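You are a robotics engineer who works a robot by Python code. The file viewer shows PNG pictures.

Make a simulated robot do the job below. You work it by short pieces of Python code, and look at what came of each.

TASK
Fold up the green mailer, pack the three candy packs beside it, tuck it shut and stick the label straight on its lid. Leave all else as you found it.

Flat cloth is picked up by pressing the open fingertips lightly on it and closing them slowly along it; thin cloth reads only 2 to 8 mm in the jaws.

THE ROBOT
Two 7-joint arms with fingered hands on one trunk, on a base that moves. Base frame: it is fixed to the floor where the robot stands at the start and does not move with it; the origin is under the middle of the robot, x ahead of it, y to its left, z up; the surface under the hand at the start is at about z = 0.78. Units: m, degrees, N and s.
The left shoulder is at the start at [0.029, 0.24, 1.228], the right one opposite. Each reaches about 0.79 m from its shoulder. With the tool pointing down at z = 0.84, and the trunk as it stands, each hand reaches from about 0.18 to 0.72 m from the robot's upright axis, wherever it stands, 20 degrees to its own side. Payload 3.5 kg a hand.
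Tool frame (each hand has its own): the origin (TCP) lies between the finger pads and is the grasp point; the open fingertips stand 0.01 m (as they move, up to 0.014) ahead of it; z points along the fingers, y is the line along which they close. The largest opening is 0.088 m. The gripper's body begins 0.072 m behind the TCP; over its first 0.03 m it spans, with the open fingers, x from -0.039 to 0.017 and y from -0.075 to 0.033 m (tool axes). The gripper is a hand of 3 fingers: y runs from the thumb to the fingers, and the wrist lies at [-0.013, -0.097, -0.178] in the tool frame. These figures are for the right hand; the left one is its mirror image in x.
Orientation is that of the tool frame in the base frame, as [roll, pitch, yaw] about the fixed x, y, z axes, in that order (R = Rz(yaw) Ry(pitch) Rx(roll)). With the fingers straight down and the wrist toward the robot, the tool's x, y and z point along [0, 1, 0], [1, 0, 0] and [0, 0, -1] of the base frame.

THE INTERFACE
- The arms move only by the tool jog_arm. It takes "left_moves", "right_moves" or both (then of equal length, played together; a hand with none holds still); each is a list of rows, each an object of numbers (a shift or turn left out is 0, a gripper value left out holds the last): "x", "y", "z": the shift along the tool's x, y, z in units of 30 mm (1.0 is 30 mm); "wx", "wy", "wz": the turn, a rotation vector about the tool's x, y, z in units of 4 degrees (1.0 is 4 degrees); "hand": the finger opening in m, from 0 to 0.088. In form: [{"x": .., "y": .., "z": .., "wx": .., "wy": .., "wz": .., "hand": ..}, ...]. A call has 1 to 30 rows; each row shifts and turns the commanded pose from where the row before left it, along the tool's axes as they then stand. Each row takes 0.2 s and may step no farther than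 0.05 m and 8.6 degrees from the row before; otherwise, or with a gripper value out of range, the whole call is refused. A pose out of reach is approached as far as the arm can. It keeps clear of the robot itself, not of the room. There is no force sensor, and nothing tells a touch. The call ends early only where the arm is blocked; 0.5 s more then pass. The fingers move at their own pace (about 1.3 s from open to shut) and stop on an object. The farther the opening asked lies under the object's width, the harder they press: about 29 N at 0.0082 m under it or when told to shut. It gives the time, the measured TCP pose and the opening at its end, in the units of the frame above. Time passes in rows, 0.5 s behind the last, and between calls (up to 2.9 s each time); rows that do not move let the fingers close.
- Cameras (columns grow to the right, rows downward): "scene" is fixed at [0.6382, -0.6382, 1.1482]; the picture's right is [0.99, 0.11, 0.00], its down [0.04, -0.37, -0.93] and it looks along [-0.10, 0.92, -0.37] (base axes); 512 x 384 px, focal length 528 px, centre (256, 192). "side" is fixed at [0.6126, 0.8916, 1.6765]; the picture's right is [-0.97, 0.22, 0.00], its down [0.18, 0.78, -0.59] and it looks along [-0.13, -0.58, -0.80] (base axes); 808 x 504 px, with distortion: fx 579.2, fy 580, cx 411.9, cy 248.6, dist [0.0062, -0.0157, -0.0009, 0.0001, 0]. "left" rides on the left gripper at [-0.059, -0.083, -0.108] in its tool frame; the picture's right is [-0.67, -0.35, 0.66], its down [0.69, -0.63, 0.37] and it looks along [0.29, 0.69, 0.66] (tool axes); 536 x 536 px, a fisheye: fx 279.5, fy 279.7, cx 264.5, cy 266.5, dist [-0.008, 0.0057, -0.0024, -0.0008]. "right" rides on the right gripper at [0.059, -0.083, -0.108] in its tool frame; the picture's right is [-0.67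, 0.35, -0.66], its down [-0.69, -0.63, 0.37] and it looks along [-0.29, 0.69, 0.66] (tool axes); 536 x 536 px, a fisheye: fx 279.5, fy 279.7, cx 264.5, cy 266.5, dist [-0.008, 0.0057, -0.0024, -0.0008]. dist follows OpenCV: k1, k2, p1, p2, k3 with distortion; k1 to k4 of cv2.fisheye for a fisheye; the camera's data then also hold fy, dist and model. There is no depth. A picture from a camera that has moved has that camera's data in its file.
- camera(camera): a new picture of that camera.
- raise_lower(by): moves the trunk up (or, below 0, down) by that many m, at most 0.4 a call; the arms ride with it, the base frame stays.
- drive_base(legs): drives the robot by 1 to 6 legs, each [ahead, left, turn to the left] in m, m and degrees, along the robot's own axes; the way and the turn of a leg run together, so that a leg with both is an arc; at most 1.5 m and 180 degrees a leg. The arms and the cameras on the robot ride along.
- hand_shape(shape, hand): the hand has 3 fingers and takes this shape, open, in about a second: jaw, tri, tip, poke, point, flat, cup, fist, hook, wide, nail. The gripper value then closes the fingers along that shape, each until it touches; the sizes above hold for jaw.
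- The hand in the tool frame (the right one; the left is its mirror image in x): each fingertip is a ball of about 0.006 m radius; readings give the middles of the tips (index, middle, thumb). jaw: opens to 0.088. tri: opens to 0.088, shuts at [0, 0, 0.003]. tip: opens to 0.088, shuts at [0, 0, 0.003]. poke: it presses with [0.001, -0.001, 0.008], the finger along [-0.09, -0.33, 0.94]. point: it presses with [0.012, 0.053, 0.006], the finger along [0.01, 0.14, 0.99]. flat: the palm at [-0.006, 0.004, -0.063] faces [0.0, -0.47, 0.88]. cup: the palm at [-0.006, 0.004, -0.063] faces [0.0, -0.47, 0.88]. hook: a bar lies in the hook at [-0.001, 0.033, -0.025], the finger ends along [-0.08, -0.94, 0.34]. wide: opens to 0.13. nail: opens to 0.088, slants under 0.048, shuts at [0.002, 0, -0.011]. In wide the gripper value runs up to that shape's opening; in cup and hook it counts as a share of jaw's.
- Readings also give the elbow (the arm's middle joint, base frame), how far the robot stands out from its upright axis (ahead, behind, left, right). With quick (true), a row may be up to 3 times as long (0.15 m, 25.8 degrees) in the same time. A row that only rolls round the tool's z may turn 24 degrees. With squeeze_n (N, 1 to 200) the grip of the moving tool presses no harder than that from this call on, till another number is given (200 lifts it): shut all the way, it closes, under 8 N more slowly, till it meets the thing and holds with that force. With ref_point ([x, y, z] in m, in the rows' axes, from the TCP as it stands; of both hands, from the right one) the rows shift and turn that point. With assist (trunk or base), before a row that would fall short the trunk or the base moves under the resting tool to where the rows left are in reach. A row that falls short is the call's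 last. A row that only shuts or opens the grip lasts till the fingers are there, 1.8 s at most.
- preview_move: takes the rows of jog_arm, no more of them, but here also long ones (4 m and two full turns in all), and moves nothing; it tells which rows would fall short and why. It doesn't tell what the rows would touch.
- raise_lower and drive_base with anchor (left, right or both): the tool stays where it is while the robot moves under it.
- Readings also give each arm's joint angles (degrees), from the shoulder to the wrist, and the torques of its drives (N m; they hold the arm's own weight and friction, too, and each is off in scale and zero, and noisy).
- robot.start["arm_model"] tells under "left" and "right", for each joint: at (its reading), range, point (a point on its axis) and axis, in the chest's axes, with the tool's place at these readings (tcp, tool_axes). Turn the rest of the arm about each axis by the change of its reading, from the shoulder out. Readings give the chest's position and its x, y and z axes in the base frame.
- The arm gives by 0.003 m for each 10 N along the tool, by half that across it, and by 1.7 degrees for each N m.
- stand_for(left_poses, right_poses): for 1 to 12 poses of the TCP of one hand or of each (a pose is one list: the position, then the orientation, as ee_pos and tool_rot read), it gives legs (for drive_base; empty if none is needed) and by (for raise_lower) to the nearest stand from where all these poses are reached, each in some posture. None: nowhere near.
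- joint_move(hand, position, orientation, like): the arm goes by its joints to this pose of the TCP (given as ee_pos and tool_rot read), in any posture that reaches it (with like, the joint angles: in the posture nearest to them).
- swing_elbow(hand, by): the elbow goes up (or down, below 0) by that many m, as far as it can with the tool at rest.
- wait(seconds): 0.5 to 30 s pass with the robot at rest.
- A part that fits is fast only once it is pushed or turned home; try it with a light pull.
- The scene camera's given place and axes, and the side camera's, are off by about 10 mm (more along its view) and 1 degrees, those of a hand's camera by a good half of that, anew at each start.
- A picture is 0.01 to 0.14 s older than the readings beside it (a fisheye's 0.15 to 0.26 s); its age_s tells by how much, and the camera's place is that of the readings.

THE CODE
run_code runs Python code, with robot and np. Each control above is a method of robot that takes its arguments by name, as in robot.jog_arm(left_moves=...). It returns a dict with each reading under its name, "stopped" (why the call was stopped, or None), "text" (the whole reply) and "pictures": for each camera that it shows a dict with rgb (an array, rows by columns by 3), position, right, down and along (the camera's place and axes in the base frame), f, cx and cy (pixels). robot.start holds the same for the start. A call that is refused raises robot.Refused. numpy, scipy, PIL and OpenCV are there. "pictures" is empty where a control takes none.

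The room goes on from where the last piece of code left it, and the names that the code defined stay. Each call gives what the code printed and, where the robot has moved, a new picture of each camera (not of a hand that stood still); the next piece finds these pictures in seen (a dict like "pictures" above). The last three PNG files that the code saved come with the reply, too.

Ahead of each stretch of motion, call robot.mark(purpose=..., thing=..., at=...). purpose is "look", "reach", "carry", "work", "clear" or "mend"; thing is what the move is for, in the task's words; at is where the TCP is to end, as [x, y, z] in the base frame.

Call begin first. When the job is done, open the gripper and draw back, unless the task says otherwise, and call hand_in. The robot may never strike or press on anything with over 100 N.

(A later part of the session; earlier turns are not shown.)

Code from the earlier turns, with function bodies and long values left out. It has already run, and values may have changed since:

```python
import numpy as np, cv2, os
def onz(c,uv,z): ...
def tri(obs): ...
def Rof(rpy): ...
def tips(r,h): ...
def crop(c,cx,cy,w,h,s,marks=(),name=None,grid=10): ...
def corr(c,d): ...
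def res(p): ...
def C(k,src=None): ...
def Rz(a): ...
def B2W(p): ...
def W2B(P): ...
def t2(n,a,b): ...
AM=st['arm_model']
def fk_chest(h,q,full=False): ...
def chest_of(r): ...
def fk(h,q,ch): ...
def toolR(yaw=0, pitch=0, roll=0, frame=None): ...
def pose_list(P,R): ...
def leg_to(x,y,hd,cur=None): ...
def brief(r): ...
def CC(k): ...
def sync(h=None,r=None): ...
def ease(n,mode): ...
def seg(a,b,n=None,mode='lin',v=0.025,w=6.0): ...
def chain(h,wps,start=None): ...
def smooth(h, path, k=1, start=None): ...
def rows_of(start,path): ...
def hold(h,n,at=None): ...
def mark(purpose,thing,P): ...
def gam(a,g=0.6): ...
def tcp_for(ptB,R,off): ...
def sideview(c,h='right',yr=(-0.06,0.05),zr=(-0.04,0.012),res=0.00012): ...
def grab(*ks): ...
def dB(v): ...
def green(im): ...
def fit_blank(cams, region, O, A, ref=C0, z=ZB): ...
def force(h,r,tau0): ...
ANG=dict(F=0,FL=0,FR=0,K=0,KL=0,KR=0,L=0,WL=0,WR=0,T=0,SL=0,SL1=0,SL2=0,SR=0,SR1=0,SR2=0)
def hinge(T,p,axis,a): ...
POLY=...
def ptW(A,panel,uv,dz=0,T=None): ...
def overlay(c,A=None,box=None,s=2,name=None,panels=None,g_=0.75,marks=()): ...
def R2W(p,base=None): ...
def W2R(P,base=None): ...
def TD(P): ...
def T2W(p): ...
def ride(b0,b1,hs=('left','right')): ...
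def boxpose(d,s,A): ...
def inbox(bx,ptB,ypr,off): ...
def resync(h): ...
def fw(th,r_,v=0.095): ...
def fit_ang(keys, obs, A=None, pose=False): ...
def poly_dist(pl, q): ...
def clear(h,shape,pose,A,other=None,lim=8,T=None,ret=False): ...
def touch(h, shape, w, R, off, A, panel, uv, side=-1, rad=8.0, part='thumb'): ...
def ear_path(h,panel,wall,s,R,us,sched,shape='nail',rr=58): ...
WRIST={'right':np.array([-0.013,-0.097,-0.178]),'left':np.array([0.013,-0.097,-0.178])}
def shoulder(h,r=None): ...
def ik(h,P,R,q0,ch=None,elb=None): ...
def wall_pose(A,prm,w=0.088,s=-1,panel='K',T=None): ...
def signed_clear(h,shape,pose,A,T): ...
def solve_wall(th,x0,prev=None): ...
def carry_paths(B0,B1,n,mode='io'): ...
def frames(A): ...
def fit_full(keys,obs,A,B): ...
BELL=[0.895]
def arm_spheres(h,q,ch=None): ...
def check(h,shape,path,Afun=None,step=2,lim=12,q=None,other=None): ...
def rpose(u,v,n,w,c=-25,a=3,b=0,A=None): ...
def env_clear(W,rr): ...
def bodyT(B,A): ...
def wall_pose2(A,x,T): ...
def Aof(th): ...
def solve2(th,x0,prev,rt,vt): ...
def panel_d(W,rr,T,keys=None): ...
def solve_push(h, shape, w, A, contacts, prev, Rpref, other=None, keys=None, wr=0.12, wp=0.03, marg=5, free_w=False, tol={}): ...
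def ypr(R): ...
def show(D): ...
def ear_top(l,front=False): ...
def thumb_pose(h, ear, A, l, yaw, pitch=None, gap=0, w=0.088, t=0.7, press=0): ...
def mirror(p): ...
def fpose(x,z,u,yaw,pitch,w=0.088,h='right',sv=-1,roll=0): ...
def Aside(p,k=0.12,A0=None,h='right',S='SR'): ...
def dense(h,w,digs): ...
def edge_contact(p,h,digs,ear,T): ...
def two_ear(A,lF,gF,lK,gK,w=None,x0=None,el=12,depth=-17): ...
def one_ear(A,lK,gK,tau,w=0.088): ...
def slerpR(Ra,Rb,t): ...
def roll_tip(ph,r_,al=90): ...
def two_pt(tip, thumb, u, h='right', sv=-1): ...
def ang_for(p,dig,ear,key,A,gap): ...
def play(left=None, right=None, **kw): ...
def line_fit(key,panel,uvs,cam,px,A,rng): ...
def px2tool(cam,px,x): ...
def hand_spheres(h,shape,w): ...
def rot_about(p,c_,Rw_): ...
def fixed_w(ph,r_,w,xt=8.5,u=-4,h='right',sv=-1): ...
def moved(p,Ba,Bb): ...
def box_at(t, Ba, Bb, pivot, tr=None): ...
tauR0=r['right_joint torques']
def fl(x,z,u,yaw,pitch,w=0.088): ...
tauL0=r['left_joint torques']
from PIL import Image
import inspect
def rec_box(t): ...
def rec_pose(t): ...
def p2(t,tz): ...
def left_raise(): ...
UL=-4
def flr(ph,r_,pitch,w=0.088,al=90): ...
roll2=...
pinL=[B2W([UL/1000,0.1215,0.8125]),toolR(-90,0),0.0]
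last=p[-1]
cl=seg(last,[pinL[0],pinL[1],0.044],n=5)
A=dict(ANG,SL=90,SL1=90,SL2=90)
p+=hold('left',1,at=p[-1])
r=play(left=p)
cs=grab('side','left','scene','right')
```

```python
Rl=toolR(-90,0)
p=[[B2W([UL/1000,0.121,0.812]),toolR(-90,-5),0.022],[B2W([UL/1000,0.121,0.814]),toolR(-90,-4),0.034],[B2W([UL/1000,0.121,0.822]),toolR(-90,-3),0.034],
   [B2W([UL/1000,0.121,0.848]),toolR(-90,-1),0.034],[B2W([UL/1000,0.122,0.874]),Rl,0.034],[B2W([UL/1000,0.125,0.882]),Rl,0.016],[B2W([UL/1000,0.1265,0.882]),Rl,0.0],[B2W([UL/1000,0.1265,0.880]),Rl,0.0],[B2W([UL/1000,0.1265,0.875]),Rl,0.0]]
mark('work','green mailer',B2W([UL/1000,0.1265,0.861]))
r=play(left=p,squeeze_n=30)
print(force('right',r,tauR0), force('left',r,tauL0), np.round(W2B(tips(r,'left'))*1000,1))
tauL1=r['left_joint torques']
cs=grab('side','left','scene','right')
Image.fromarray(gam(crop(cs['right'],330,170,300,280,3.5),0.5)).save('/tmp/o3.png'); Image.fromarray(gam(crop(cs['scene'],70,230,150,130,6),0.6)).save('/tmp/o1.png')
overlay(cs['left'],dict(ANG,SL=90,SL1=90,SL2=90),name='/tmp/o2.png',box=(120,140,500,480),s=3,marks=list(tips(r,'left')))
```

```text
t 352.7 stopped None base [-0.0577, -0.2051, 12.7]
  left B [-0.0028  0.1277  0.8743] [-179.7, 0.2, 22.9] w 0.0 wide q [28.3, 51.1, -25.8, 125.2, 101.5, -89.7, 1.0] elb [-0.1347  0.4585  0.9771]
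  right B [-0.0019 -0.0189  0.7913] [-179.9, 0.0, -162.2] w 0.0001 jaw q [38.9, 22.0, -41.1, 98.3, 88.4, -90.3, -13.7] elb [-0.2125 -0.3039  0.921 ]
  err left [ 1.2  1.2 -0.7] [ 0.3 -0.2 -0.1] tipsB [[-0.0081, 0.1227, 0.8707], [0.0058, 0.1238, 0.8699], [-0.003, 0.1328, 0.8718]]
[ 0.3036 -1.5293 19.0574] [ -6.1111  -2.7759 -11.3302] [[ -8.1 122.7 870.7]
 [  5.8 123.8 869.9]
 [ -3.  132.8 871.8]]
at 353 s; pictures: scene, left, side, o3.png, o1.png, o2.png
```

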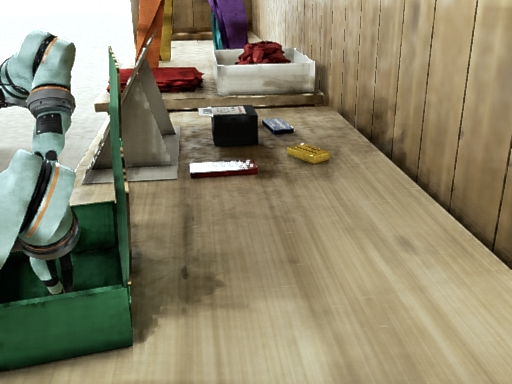

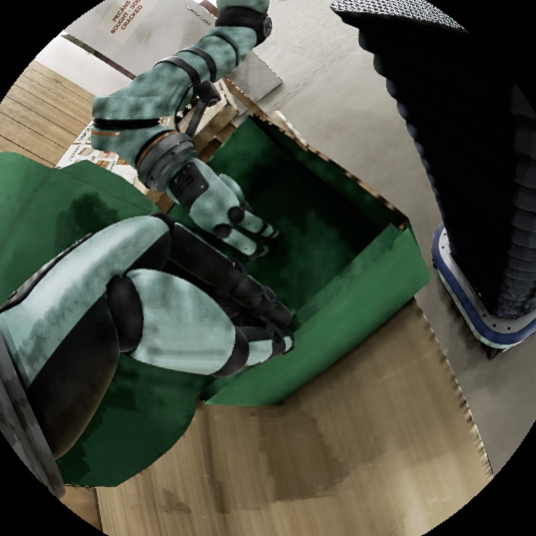

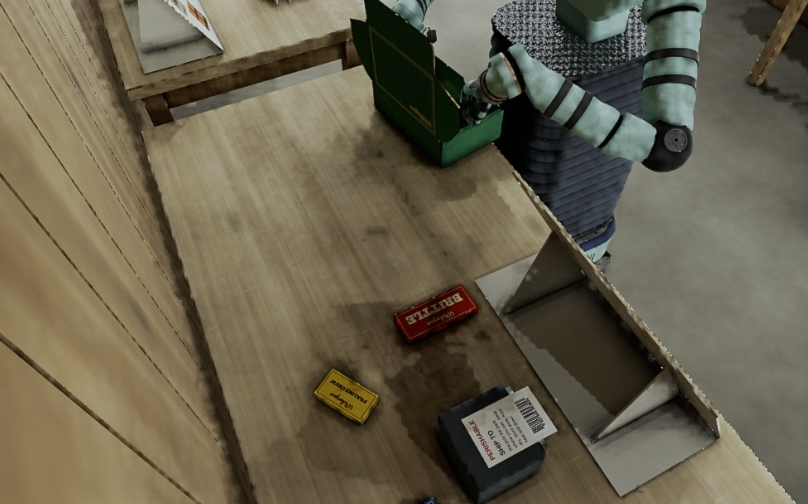

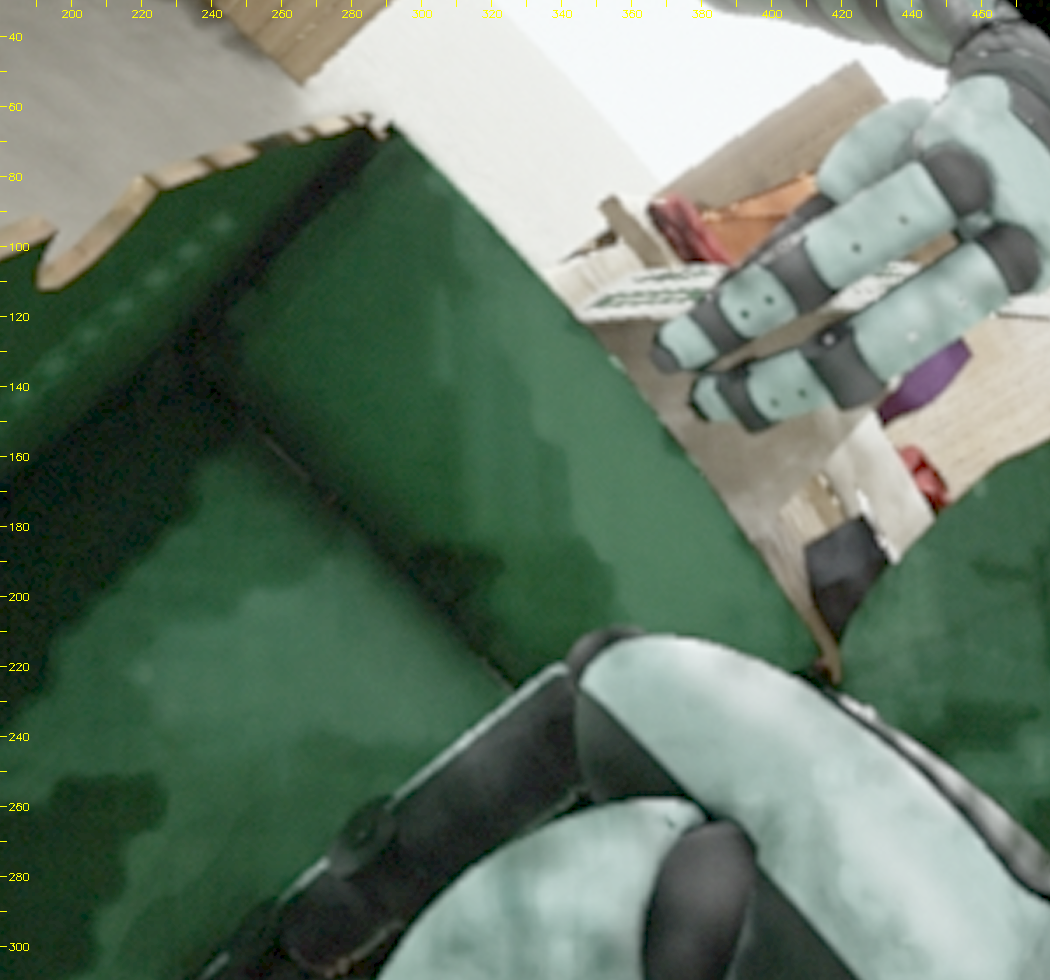

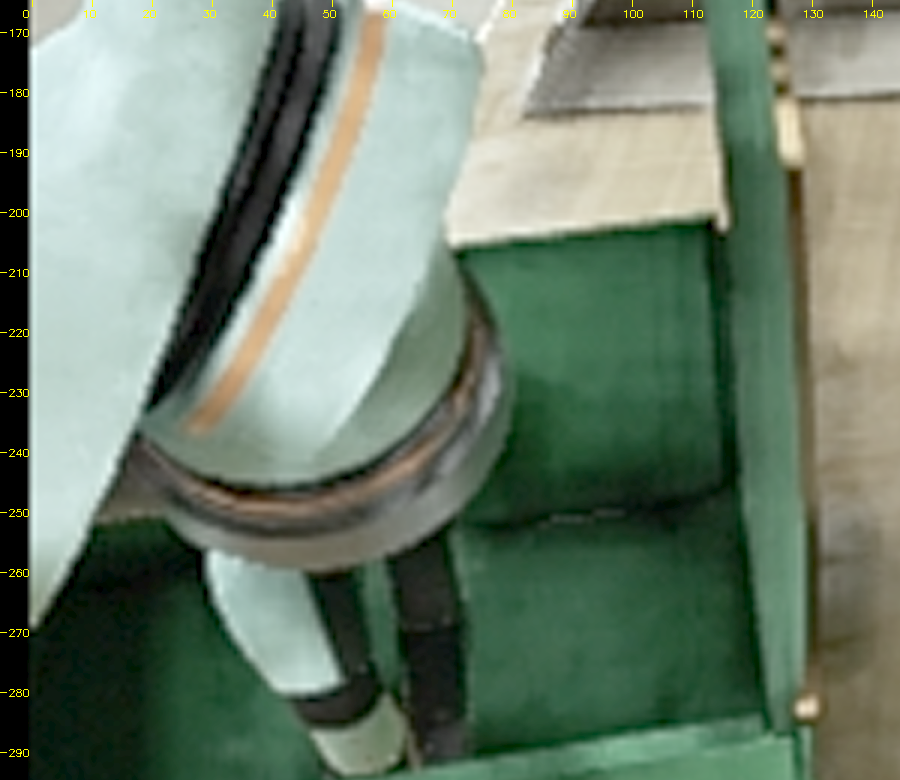

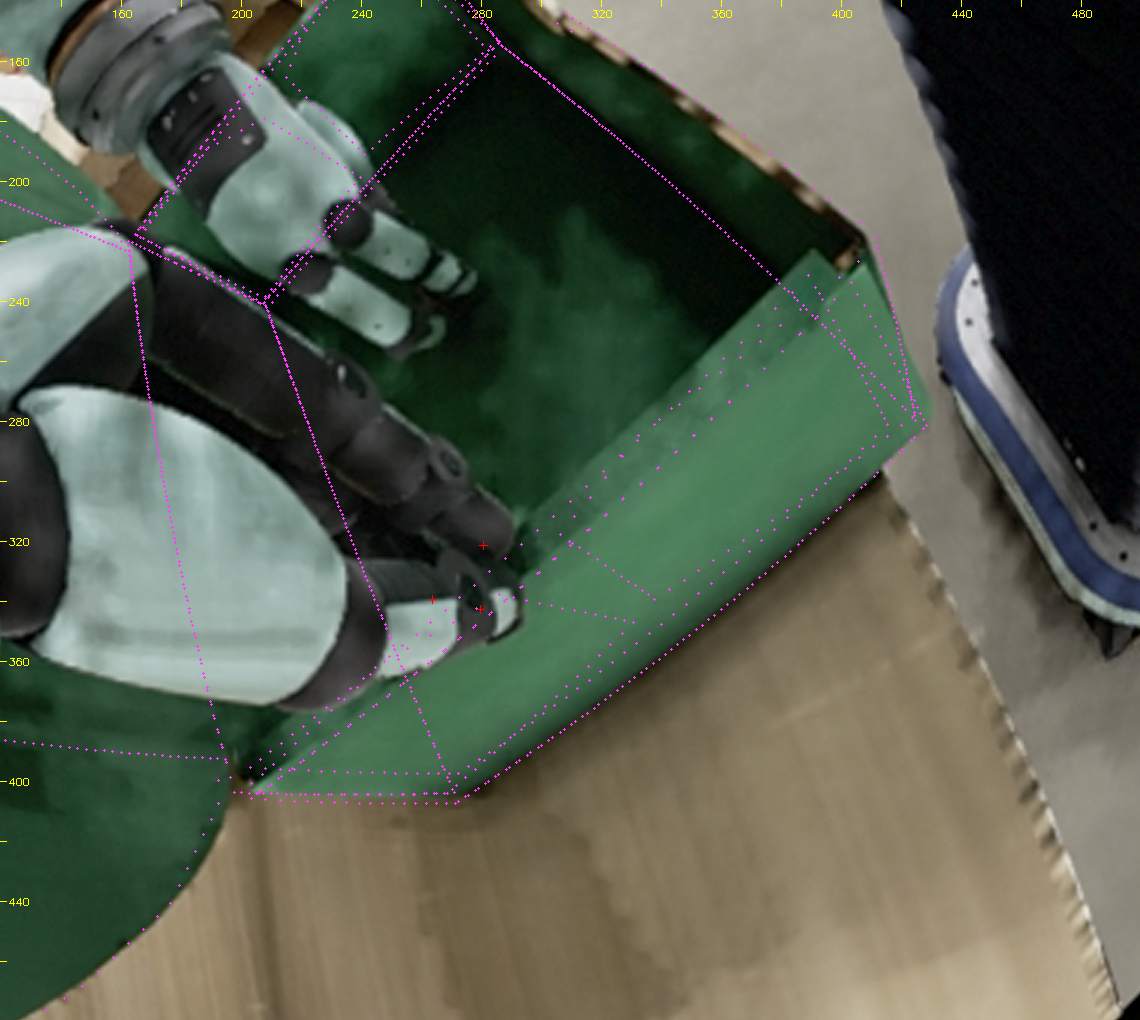

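```python
p=[[B2W([UL/1000,0.1235,0.871]),Rl,0.0],[B2W([UL/1000,0.1232,0.866]),Rl,0.0],[B2W([UL/1000,0.1232,0.8615]),Rl,0.0],[B2W([UL/1000,0.1232,0.8615]),Rl,0.0]]
r=play(left=p)
print(force('right',r,tauR0), force('left',r,tauL1), np.round(W2B(tips(r,'left'))*1000,1))
cs=grab('side','left','scene','right')
Image.fromarray(gam(crop(cs['right'],330,170,300,280,3.5),0.5)).save('/tmp/o3.png'); Image.fromarray(gam(crop(cs['scene'],70,230,150,130,6),0.6)).save('/tmp/o1.png')
```

```text
t 354.1 stopped None base [-0.0576, -0.2051, 12.7]
  left B [-0.0051  0.1222  0.8658] [-180.0, 0.0, 22.9] w 0.0 wide q [27.9, 49.7, -26.7, 124.2, 99.5, -89.0, -0.1] elb [-0.136   0.4537  0.9738]
  right B [-0.002  -0.019   0.7912] [-180.0, 0.0, -162.3] w 0.0001 jaw q [38.9, 21.9, -41.1, 98.1, 88.4, -90.2, -13.9] elb [-0.2103 -0.3019  0.9204]
  err left [-1.1 -1.   4.3] [ 0.  -0.  -0.1] tipsB [[-0.0094, 0.1241, 0.8634], [0.0038, 0.1209, 0.8644], [-0.0035, 0.1194, 0.8652]]
[ 2.6977  0.2124 18.2752] [ 0.9782  0.5319 12.8381] [[ -9.4 124.1 863.4]
 [  3.8 120.9 864.4]
 [ -3.5 119.4 865.2]]
at 354 s; pictures: scene, left, side, o3.png, o1.png
```

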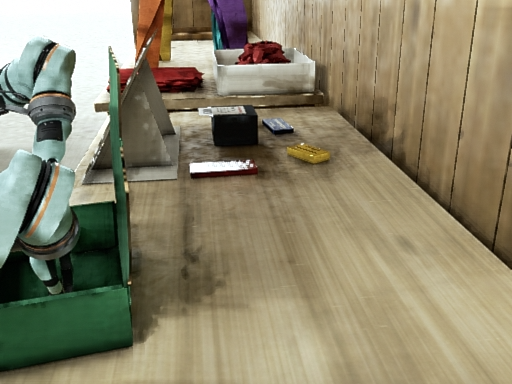

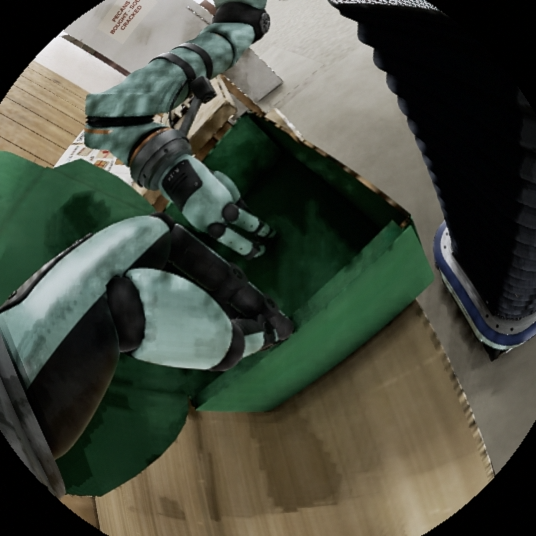

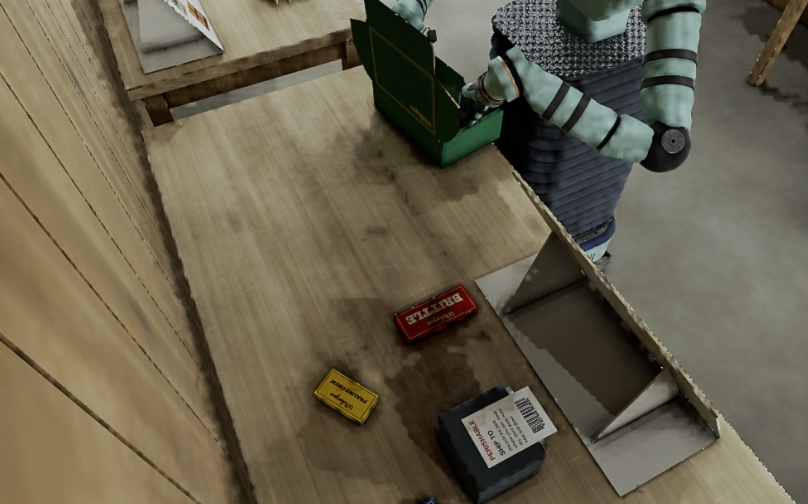

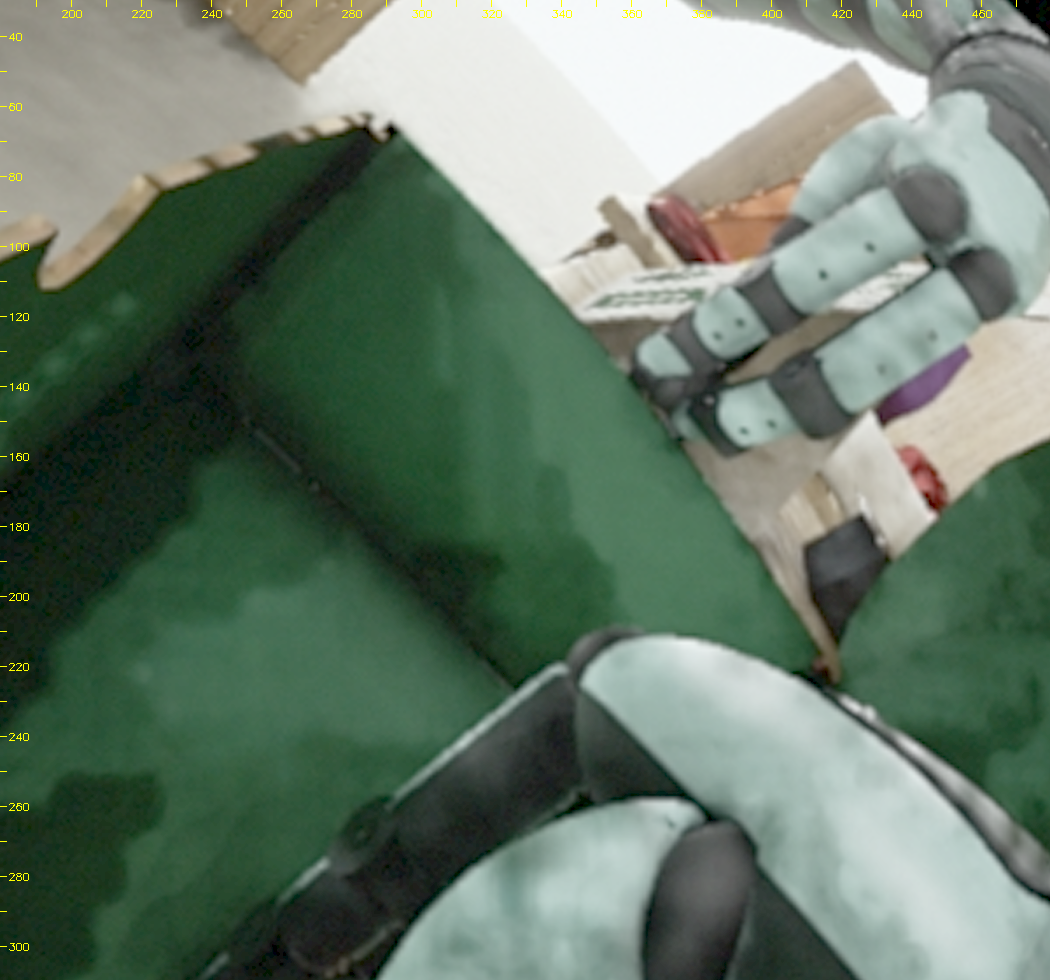

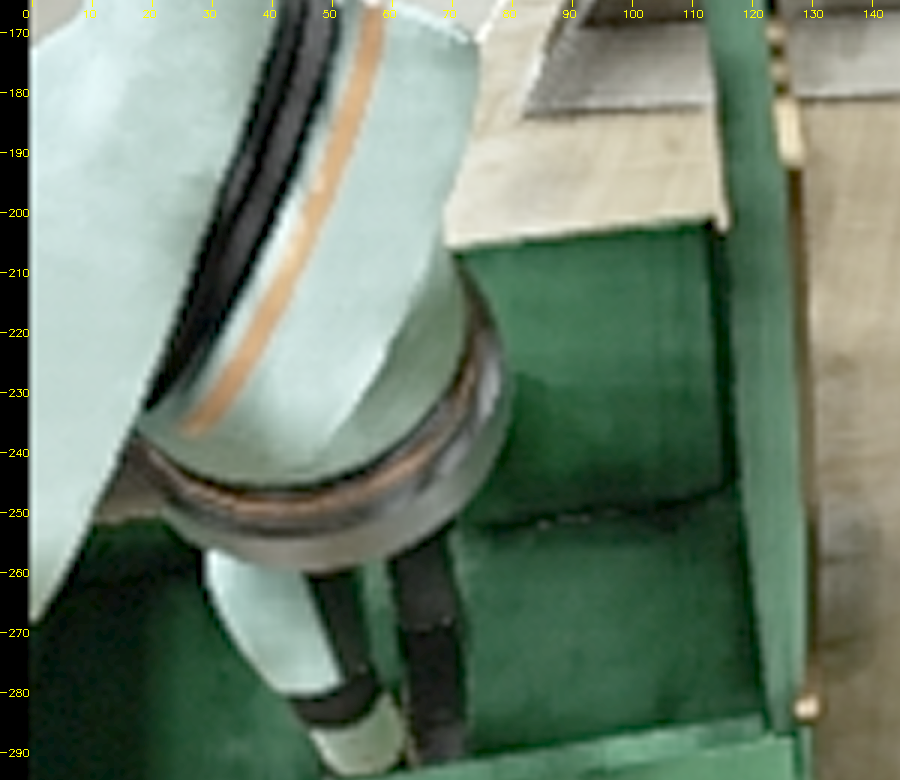

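```python
p=[[B2W([UL/1000,0.1232,0.8585]),Rl,0.0],[B2W([UL/1000,0.1232,0.858]),Rl,0.0]]
r=play(left=p)
print(force('right',r,tauR0), force('left',r,tauL1), np.round(W2B(tips(r,'left'))*1000,1)); print(r['text'][:600])
cs=grab('side','left','scene','right')
Image.fromarray(gam(crop(cs['right'],300,180,160,140,6),0.45)).save('/tmp/o3.png'); Image.fromarray(gam(crop(cs['scene'],70,230,150,130,6),0.6)).save('/tmp/o1.png')
Image.fromarray(gam(crop(cs['left'],270,190,220,200,5),0.45)).save('/tmp/o2.png')
```

```text
t 354.8 stopped None base [-0.0577, -0.2051, 12.7]
  left B [-0.0031  0.124   0.8654] [-180.0, -0.2, 22.8] w 0.0 wide q [27.8, 49.6, -26.8, 124.0, 99.2, -88.8, -0.3] elb [-0.1362  0.4555  0.9717]
  right B [-0.0021 -0.0189  0.7912] [-179.9, 0.1, -162.3] w 0.0001 jaw q [38.9, 21.9, -41.1, 97.9, 88.4, -90.2, -14.0] elb [-0.2127 -0.3005  0.9241]
  err left [0.9 0.8 7.4] [ 0.   0.2 -0. ] tipsB [[-0.0073, 0.1262, 0.8639], [0.0058, 0.1227, 0.864], [-0.0012, 0.1224, 0.8639]]
[ 2.9753 -2.2986 19.9689] [ 3.0901  2.908  21.2537] [[ -7.3 126.2 863.9]
 [  5.8 122.7 864. ]
 [ -1.2 122.4 863.9]]
time_s: 354.8
left_ee_pos: [0.2701, 0.0213, 0.8654]
left_tool_rot: [-180.0, -0.2, 22.8]
left_gripper_width: 0.0
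left_shape: wide
left_fingertips: [[-0.0042, -0.0022, 0.0015], [0.0089, 0.0013, 0.0014], [0.0019, 0.0016, 0.0015]]
left_joint angles: [27.8, 49.6, -26.8, 124.0, 99.2, -88.8, -0.3]
left_joint torques: [0.74, 4.89, -2.52, -0.56, -0.22, -1.04, -0.02]
left_elbow: [0.019, 0.2754, 0.9717]
right_ee_pos: [0.3263, -0.1101, 0.7912]
right_tool_rot: [-179.9, 0.1, -162.3]
right_gripper_width: 0.0001
right_shape: jaw
right_fingertips: [[0.0056, -0.0029, 0.0023], [-0.0088, -0.0001, 0.0018], [-0.002
at 355 s; pictures: scene, side, o3.png, o1.png, o2.png
```

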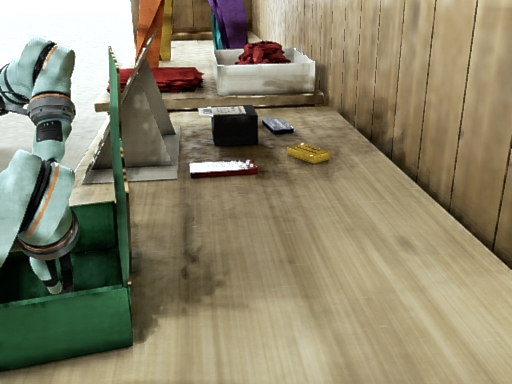

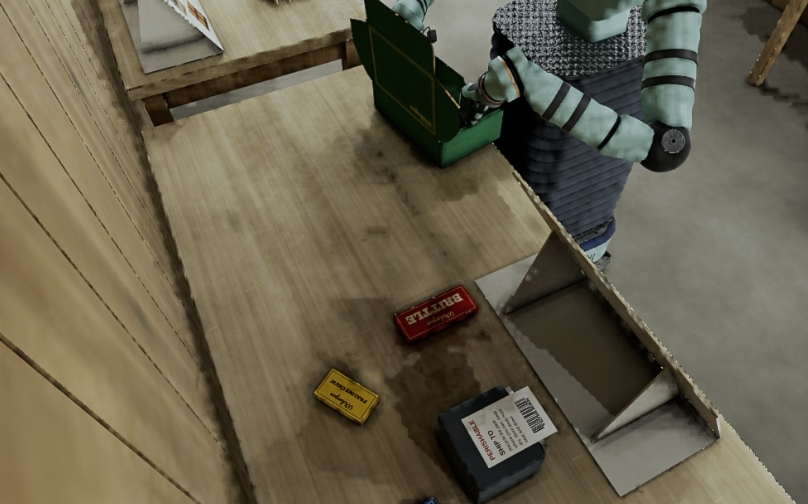

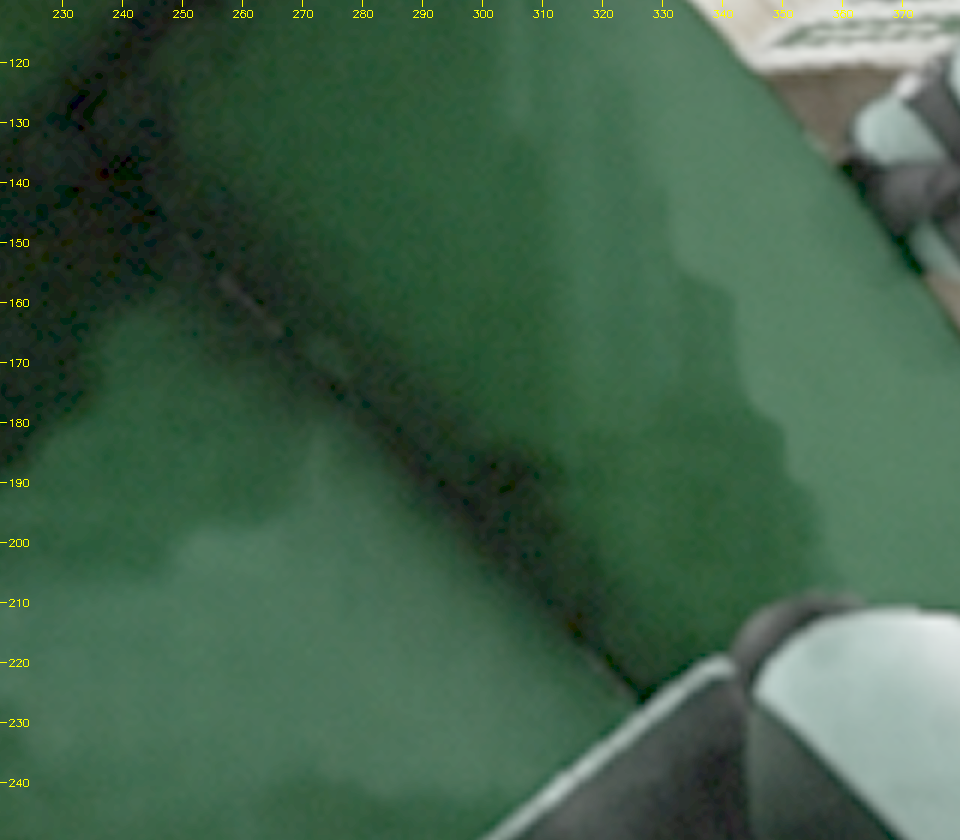

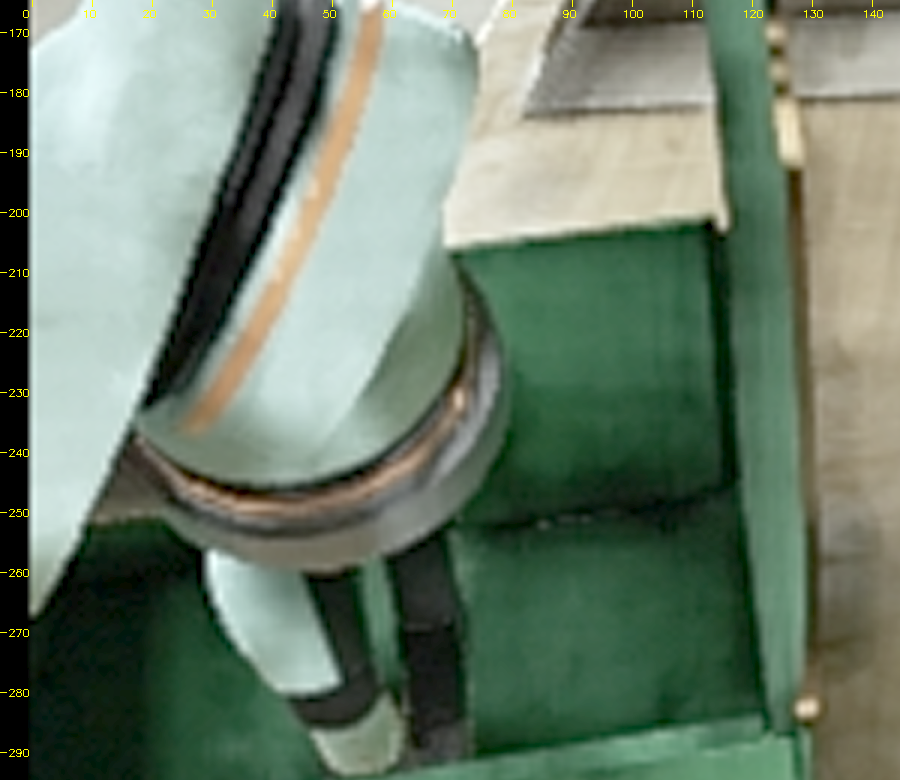

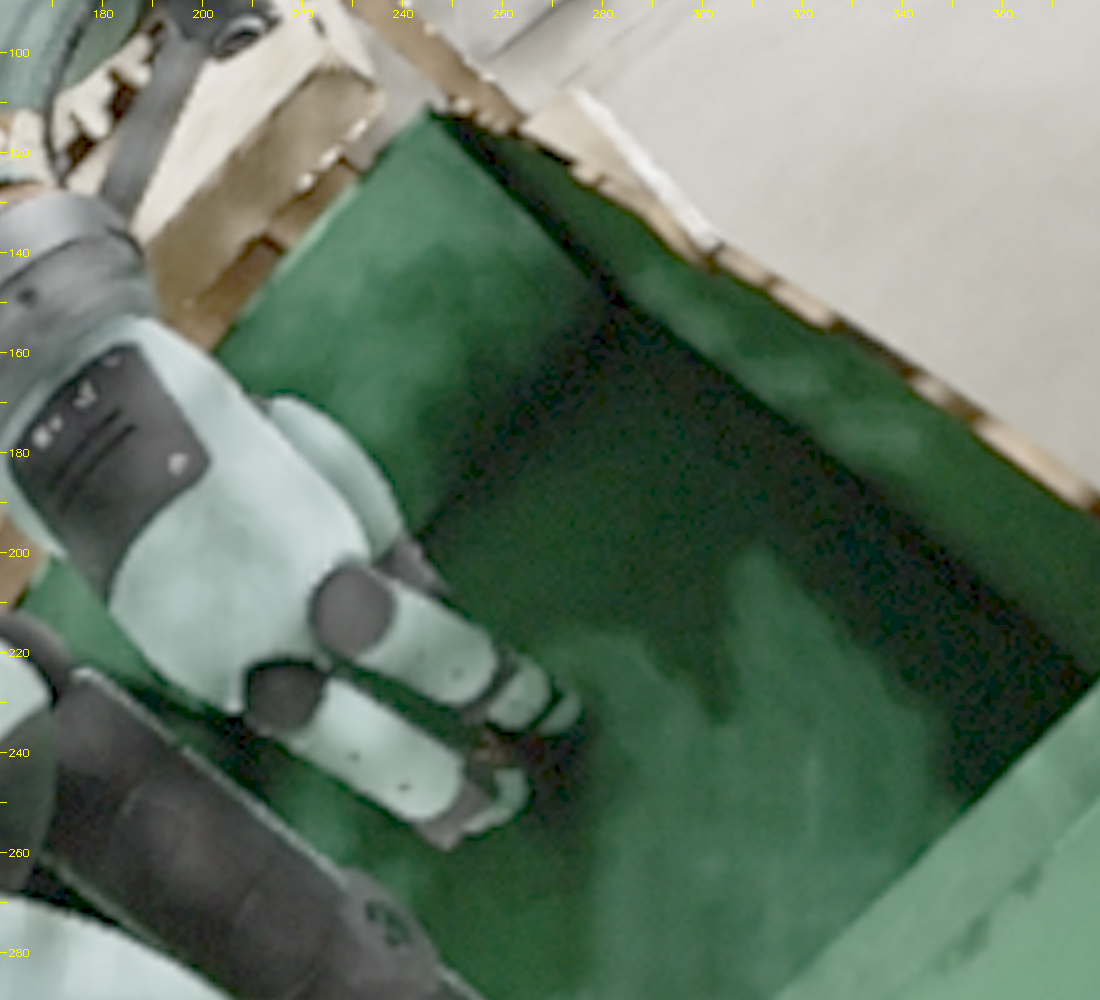

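```python
ANG.update(SL=90,SL1=90,SL2=90,FL=90,KL=90)
print(AM['left']); print(POLY['WL'],POLY['T'],POLY['L'],POLY['F'],POLY['K']); print(WRIST)
```

```text
{'at': [1.59, -9.23, -15.1, 128.63, 19.71, -111.97, 42.67], 'range': [[-66.0, 170.0], [-23.0, 147.0], [-147.0, 147.0], [2.0, 144.0], [-164.0, 164.0], [-164.0, 164.0], [-172.0, 172.0]], 'point': [[0.0382, 0.1731, 0.0011], [0.0388, 0.2405, 0.0011], [0.0412, 0.226, -0.088], [0.0745, 0.1845, -0.294], [0.1596, 0.1663, -0.2538], [0.3025, 0.1456, -0.1236], [0.3383, 0.1456, -0.1654]], 'axis': [[0.0004, -0.9554, -0.2955], [0.9996, -0.0082, 0.0279], [-0.0262, 0.1605, 0.9867], [-0.2725, -0.9508, 0.1474], [-0.735, 0.1068, -0.6696], [-0.7711, -0.6367, -0.0021], [-0.6506, -0.0002, 0.7594]], 'slides': [False, False, False, False, False, False, False], 'tcp': [0.4103, 0.1329, -0.2951], 'tool_axes': [[-0.0001, 1.0, 0.0002], [0.998, 0.0001, 0.0625], [0.0625, 0.0002, -0.998]]}
[(159, 113), (162, 125), (180, 149), (203, 166), (228, 180), (286, 180), (309, 113)] [(315, -109), (368, -109), (380, -104), (385, -92), (385, 92), (380, 104), (368, 109), (315, 109)] [(157, -113), (315, -113), (315, 113), (157, 113)] [(-81, -122), (-155.5, -122), (-155.5, -10), (-146, -4), (-146, 4), (-155.5, 10), (-155.5, 122), (-81, 122)] [(81, -122), (157, -122), (157, 122), (81, 122)]
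{'right': array([-0.013, -0.097, -0.178]), 'left': array([ 0.013, -0.097, -0.178])}
at 355 s; pictures: none, as the robot has not moved
```

```python
cs=grab('side','scene','left','right')
mk=[T2W([d,s,z]) for d,z in [(0.25,0.7803),(0.43,0.7803),(0.413,1.078)] for s in (0.255,0.70)]
Image.fromarray(gam(crop(cs['side'],560,340,440,330,3,marks=mk),0.7)).save('/tmp/a.png')
Image.fromarray(gam(crop(cs['scene'],210,115,280,220,4.5,marks=mk),0.8)).save('/tmp/b.png')
Image.fromarray(gam(crop(cs['side'],490,440,160,128,8),0.7)).save('/tmp/c.png')
```

```text
at 355 s; pictures: a.png, b.png, c.png
```

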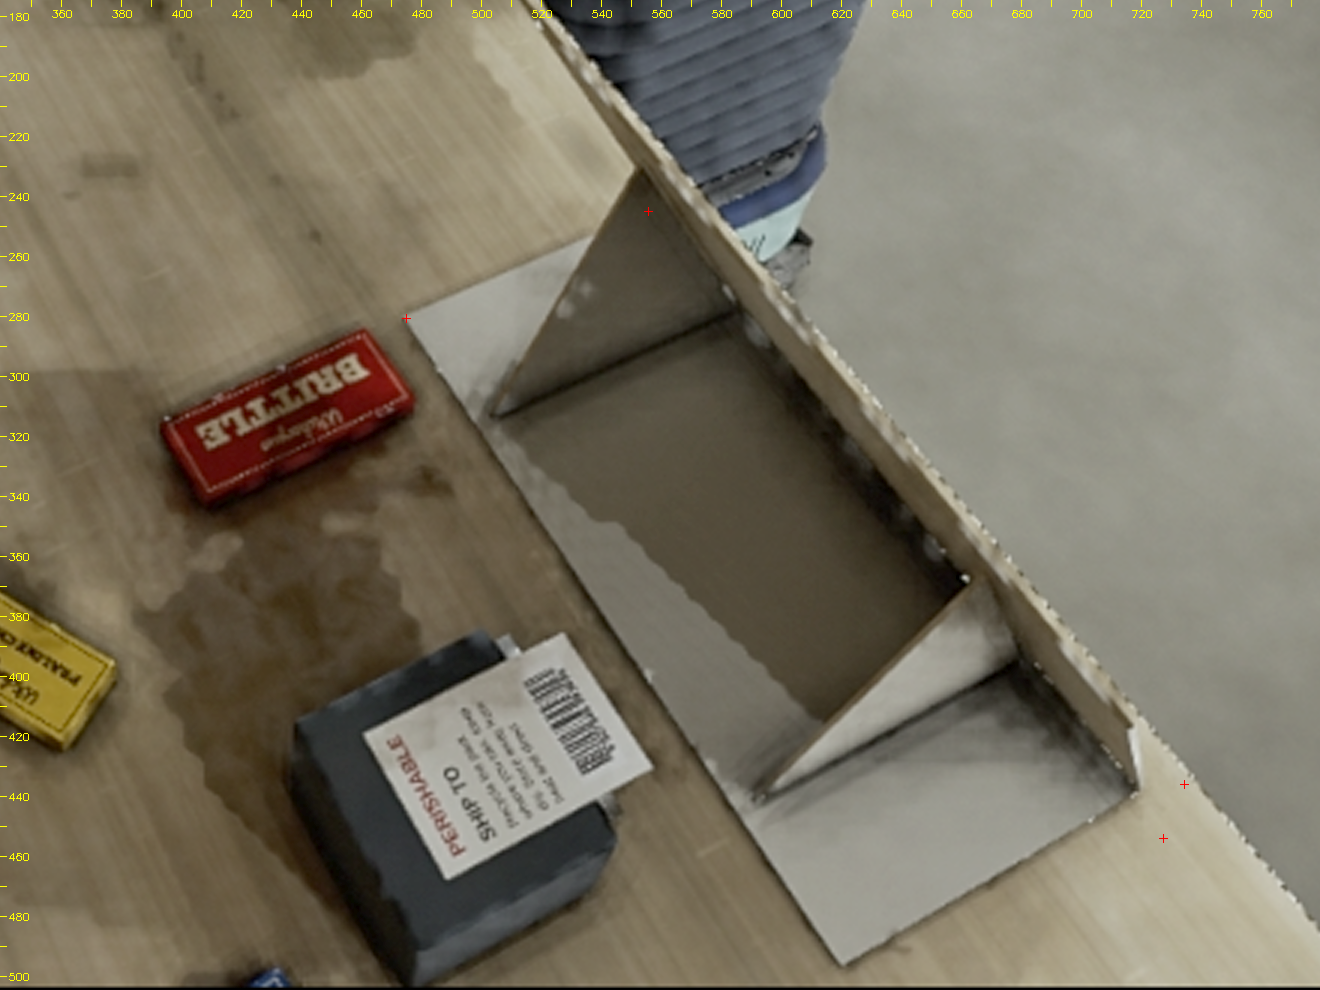

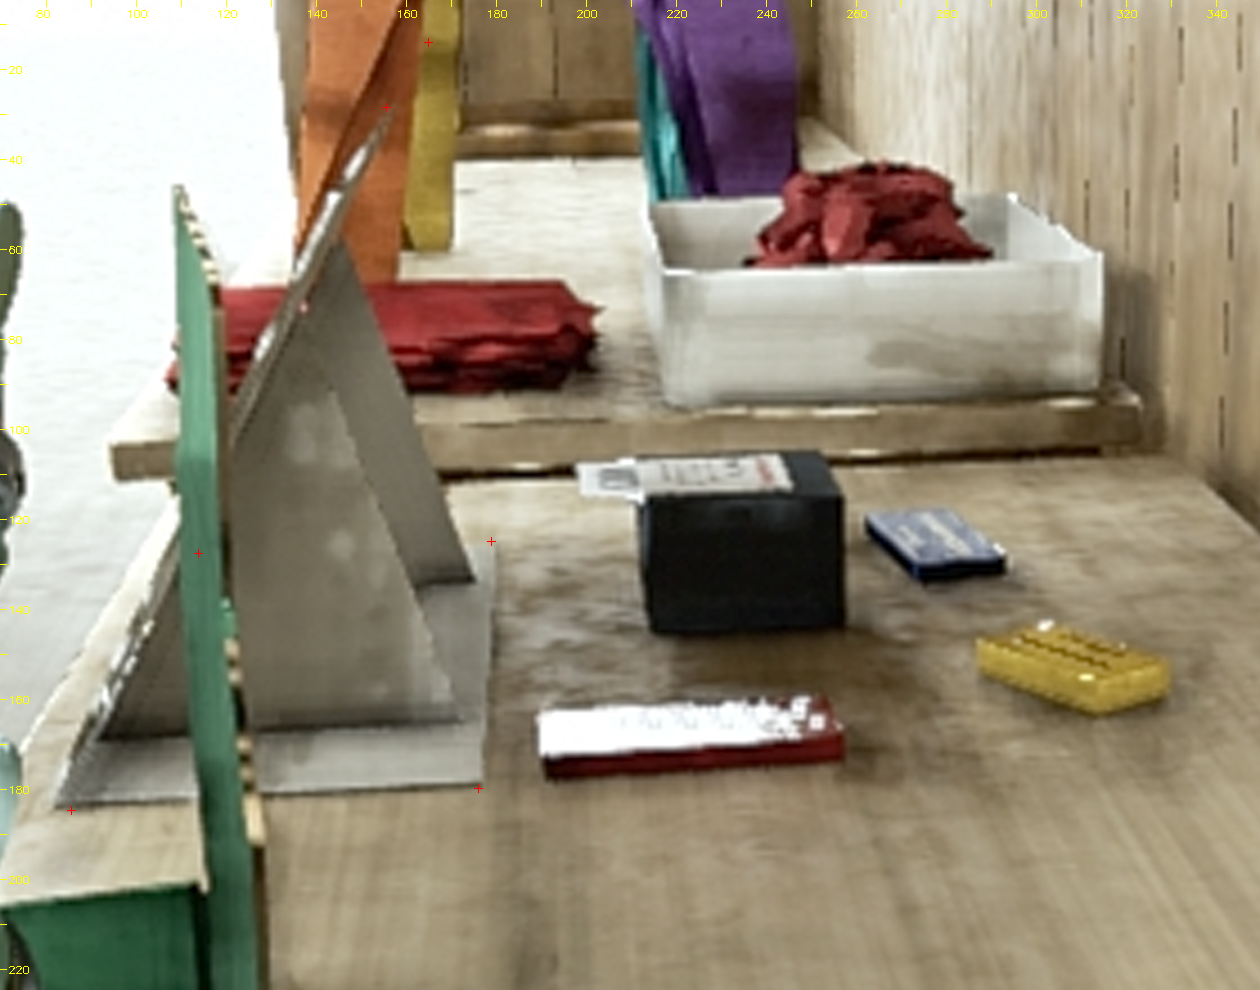

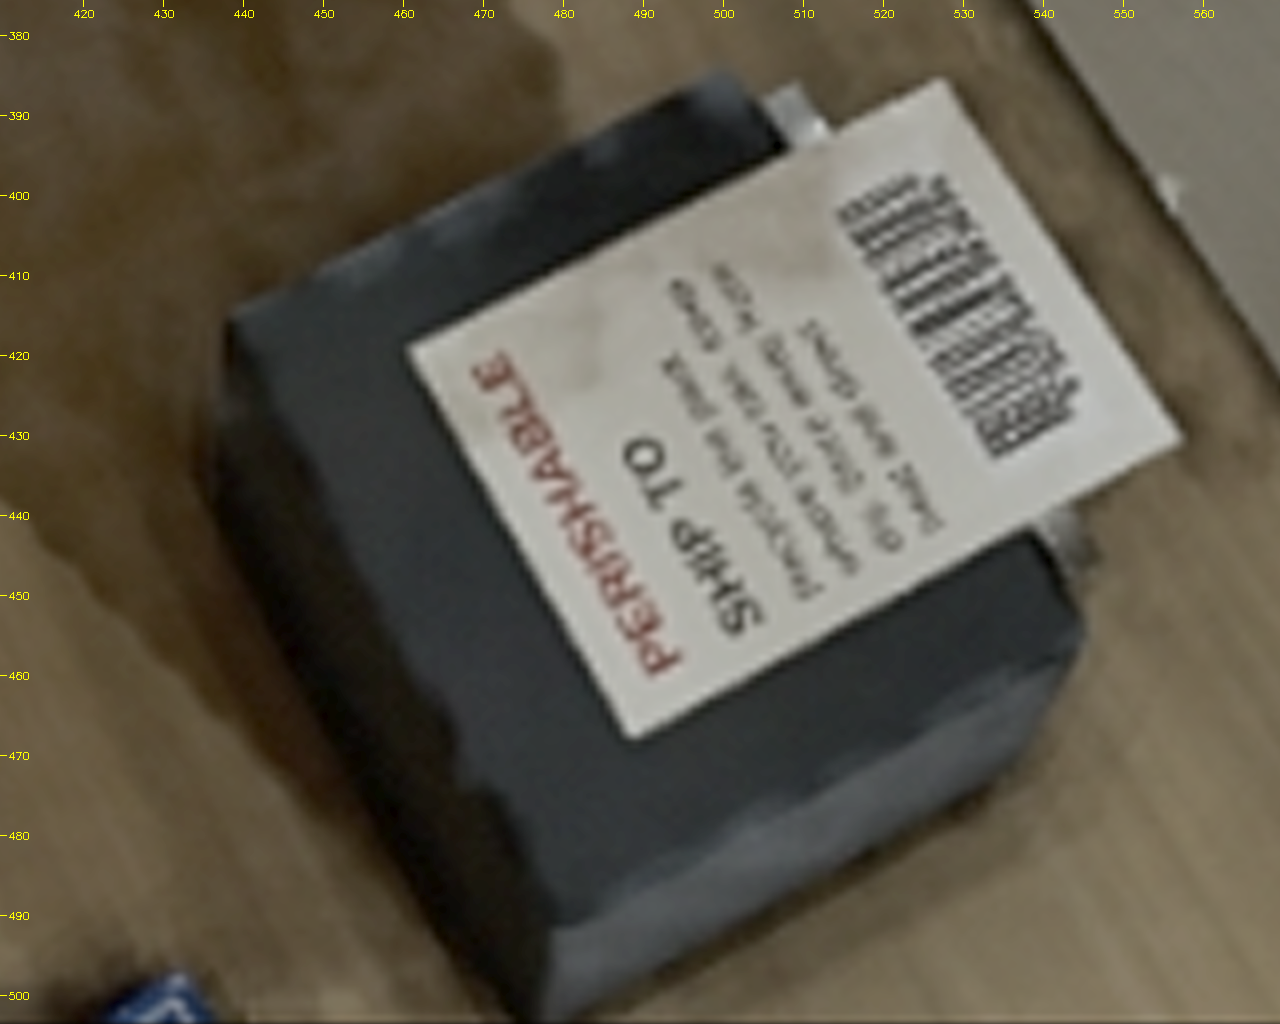

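```python
sd,sc=cs['side'],cs['scene']
def T_(a,b): 
    o=tri([(sd,a),(sc,b)]); 
    P=o[0] if isinstance(o,tuple) else o
    return np.round(TD(P),3), (np.round(o[1],4) if isinstance(o,tuple) else '')
for n,a,b in [('foot BR',(475,279),(176.5,178.5)),('foot BL',(621,497),(179.5,125.5)),('gusR back',(504,314),(172,165)),('gusL back',(592,442),(175,133.5)),('gusL apex',(662,368),(146,58)),('gusR apex',(553,231),(137,77)),('topR',(513,174),(144,47)),('topR2',(513,174),(156,29)),('topL',(716,414),(156,29)),
  ('lab near R',(527.5,385.5),(199,114.5)),('lab near L',(557.5,430.5),(198,107.5)),('lab far R',(460.5,418.5),(246,113)),('lab far L',(488.5,468),(243,106)),('disp top near R',(499,386),(212,116)),('disp top far R',(439,416),(256,115))]:
    print(n,*T_(a,b))
for n,a in [('foot FL',(719,439)),('gusR front',(585,279)),('gusL front',(679,395)),('disp foot far L',(477,503))]: print(n,np.round(TD(onz(sd,a,0.783)),3))
for n,a in [('foot FR',(82,183)),('disp foot R near',(214,145)),('disp foot R far',(257.5,144)),('table BL',(329,107)),('tableFL',(108,114))]: print(n,np.round(TD(onz(sc,a,0.781)),3))
for n,a in [('disp top near L',(545,455)),('disp top far L',(478,491)),('disp top near R',(500,386)),('disp top far R',(440,416))]: print(n,np.round(TD(onz(sd,a,0.855)),3))
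```

```text
foot BR [0.431 0.254 0.784] [[-0.5  0.3]
 [-0.6 -0.2]]
foot BL [0.434 0.676 0.784] [[ 0.6 -0.3]
 [ 0.3  0.1]]
gusR back [0.421 0.341 0.783] [[ 0.3 -0.1]
 [ 0.2  0.1]]
gusL back [0.423 0.593 0.785] [[ 0.4 -0.2]
 [ 0.2  0.1]]
gusL apex [0.366 0.587 0.981] [[ 1.  -0.7]
 [ 0.5  0.3]]
gusR apex [0.362 0.337 0.978] [[-0.9  0.8]
 [-0.8 -0.5]]
topR [0.39  0.258 1.045] [[ 0.6 -0.5]
 [ 0.5  0.3]]
topR2 [0.412 0.281 1.075] [[-0.3  0.3]
 [-0.3 -0.2]]
topL [0.39  0.671 1.043] [[ 0.4 -0.2]
 [ 0.1  0.1]]
lab near R [0.487 0.493 0.857] [[ 0.3 -0.1]
 [ 0.1  0.1]]
lab near L [0.486 0.569 0.857] [[ 0.5 -0.3]
 [ 0.3  0.1]]
lab far R [0.601 0.491 0.857] [[ 0.1 -0. ]
 [ 0.   0. ]]
lab far L [0.601 0.569 0.857] [[ 0.1 -0. ]
 [ 0.   0. ]]
disp top near R [0.521 0.474 0.856] [[ 2.4 -1.2]
 [ 1.6  0.5]]
disp top far R [0.625 0.474 0.855] [[ 1.1 -0.4]
 [ 0.7  0.1]]
foot FL [0.246 0.677 0.783]
gusR front [0.249 0.345 0.783]
gusL front [0.251 0.595 0.783]
disp foot far L [0.624 0.589 0.783]
foot FR [0.242 0.263 0.781]
disp foot R near [0.519 0.486 0.781]
disp foot R far [0.627 0.478 0.781]
table BL [0.901 0.845 0.781]
tableFL [0.212 0.866 0.781]
disp top near L [0.522 0.589 0.855]
disp top far L [0.629 0.588 0.855]
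disp top near R [0.523 0.474 0.855]
disp top far R [0.625 0.474 0.855]
at 355 s; pictures: none, as the robot has not moved
```

```python
print(robot.start['chest position'],robot.start['chest axes'],robot.start['stands out'],robot.start['robot x, y, heading'],robot.start['trunk travel left (down, up)'])
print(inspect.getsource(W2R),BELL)
def TR(yaw,pitch=0,roll=0): return toolR(yaw,pitch,roll,frame=13.0)
gY=[T2W([0.728,0.359,0.79]),TR(32)]; gB=[T2W([0.697,0.609,0.788]),TR(2.5)]; gR=[T2W([0.529,0.287,0.788]),TR(-89)]
pl=[B2W([0,-0.04,0.792]),toolR(-90)]
for n,ps in [('Y',[gY]),('B',[gB]),('R',[gR]),('all',[gY,gB,gR,pl]),('YB',[gY,gB])]:
    o=robot.stand_for(left_poses=[pose_list(*p) for p in ps]); print(n,o['text'].replace('\n',' | '))
```

```text
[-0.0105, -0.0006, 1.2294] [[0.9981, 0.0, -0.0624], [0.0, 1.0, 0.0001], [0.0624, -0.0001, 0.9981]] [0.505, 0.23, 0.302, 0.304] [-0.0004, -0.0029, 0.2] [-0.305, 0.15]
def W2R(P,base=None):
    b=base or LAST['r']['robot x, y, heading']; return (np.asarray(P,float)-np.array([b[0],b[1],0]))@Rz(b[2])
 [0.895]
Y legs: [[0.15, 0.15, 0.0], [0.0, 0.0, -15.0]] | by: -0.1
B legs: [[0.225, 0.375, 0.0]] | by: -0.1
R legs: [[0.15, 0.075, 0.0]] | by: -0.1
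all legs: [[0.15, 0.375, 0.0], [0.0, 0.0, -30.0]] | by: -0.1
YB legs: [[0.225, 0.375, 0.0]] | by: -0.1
at 355 s; pictures: scene, side
```

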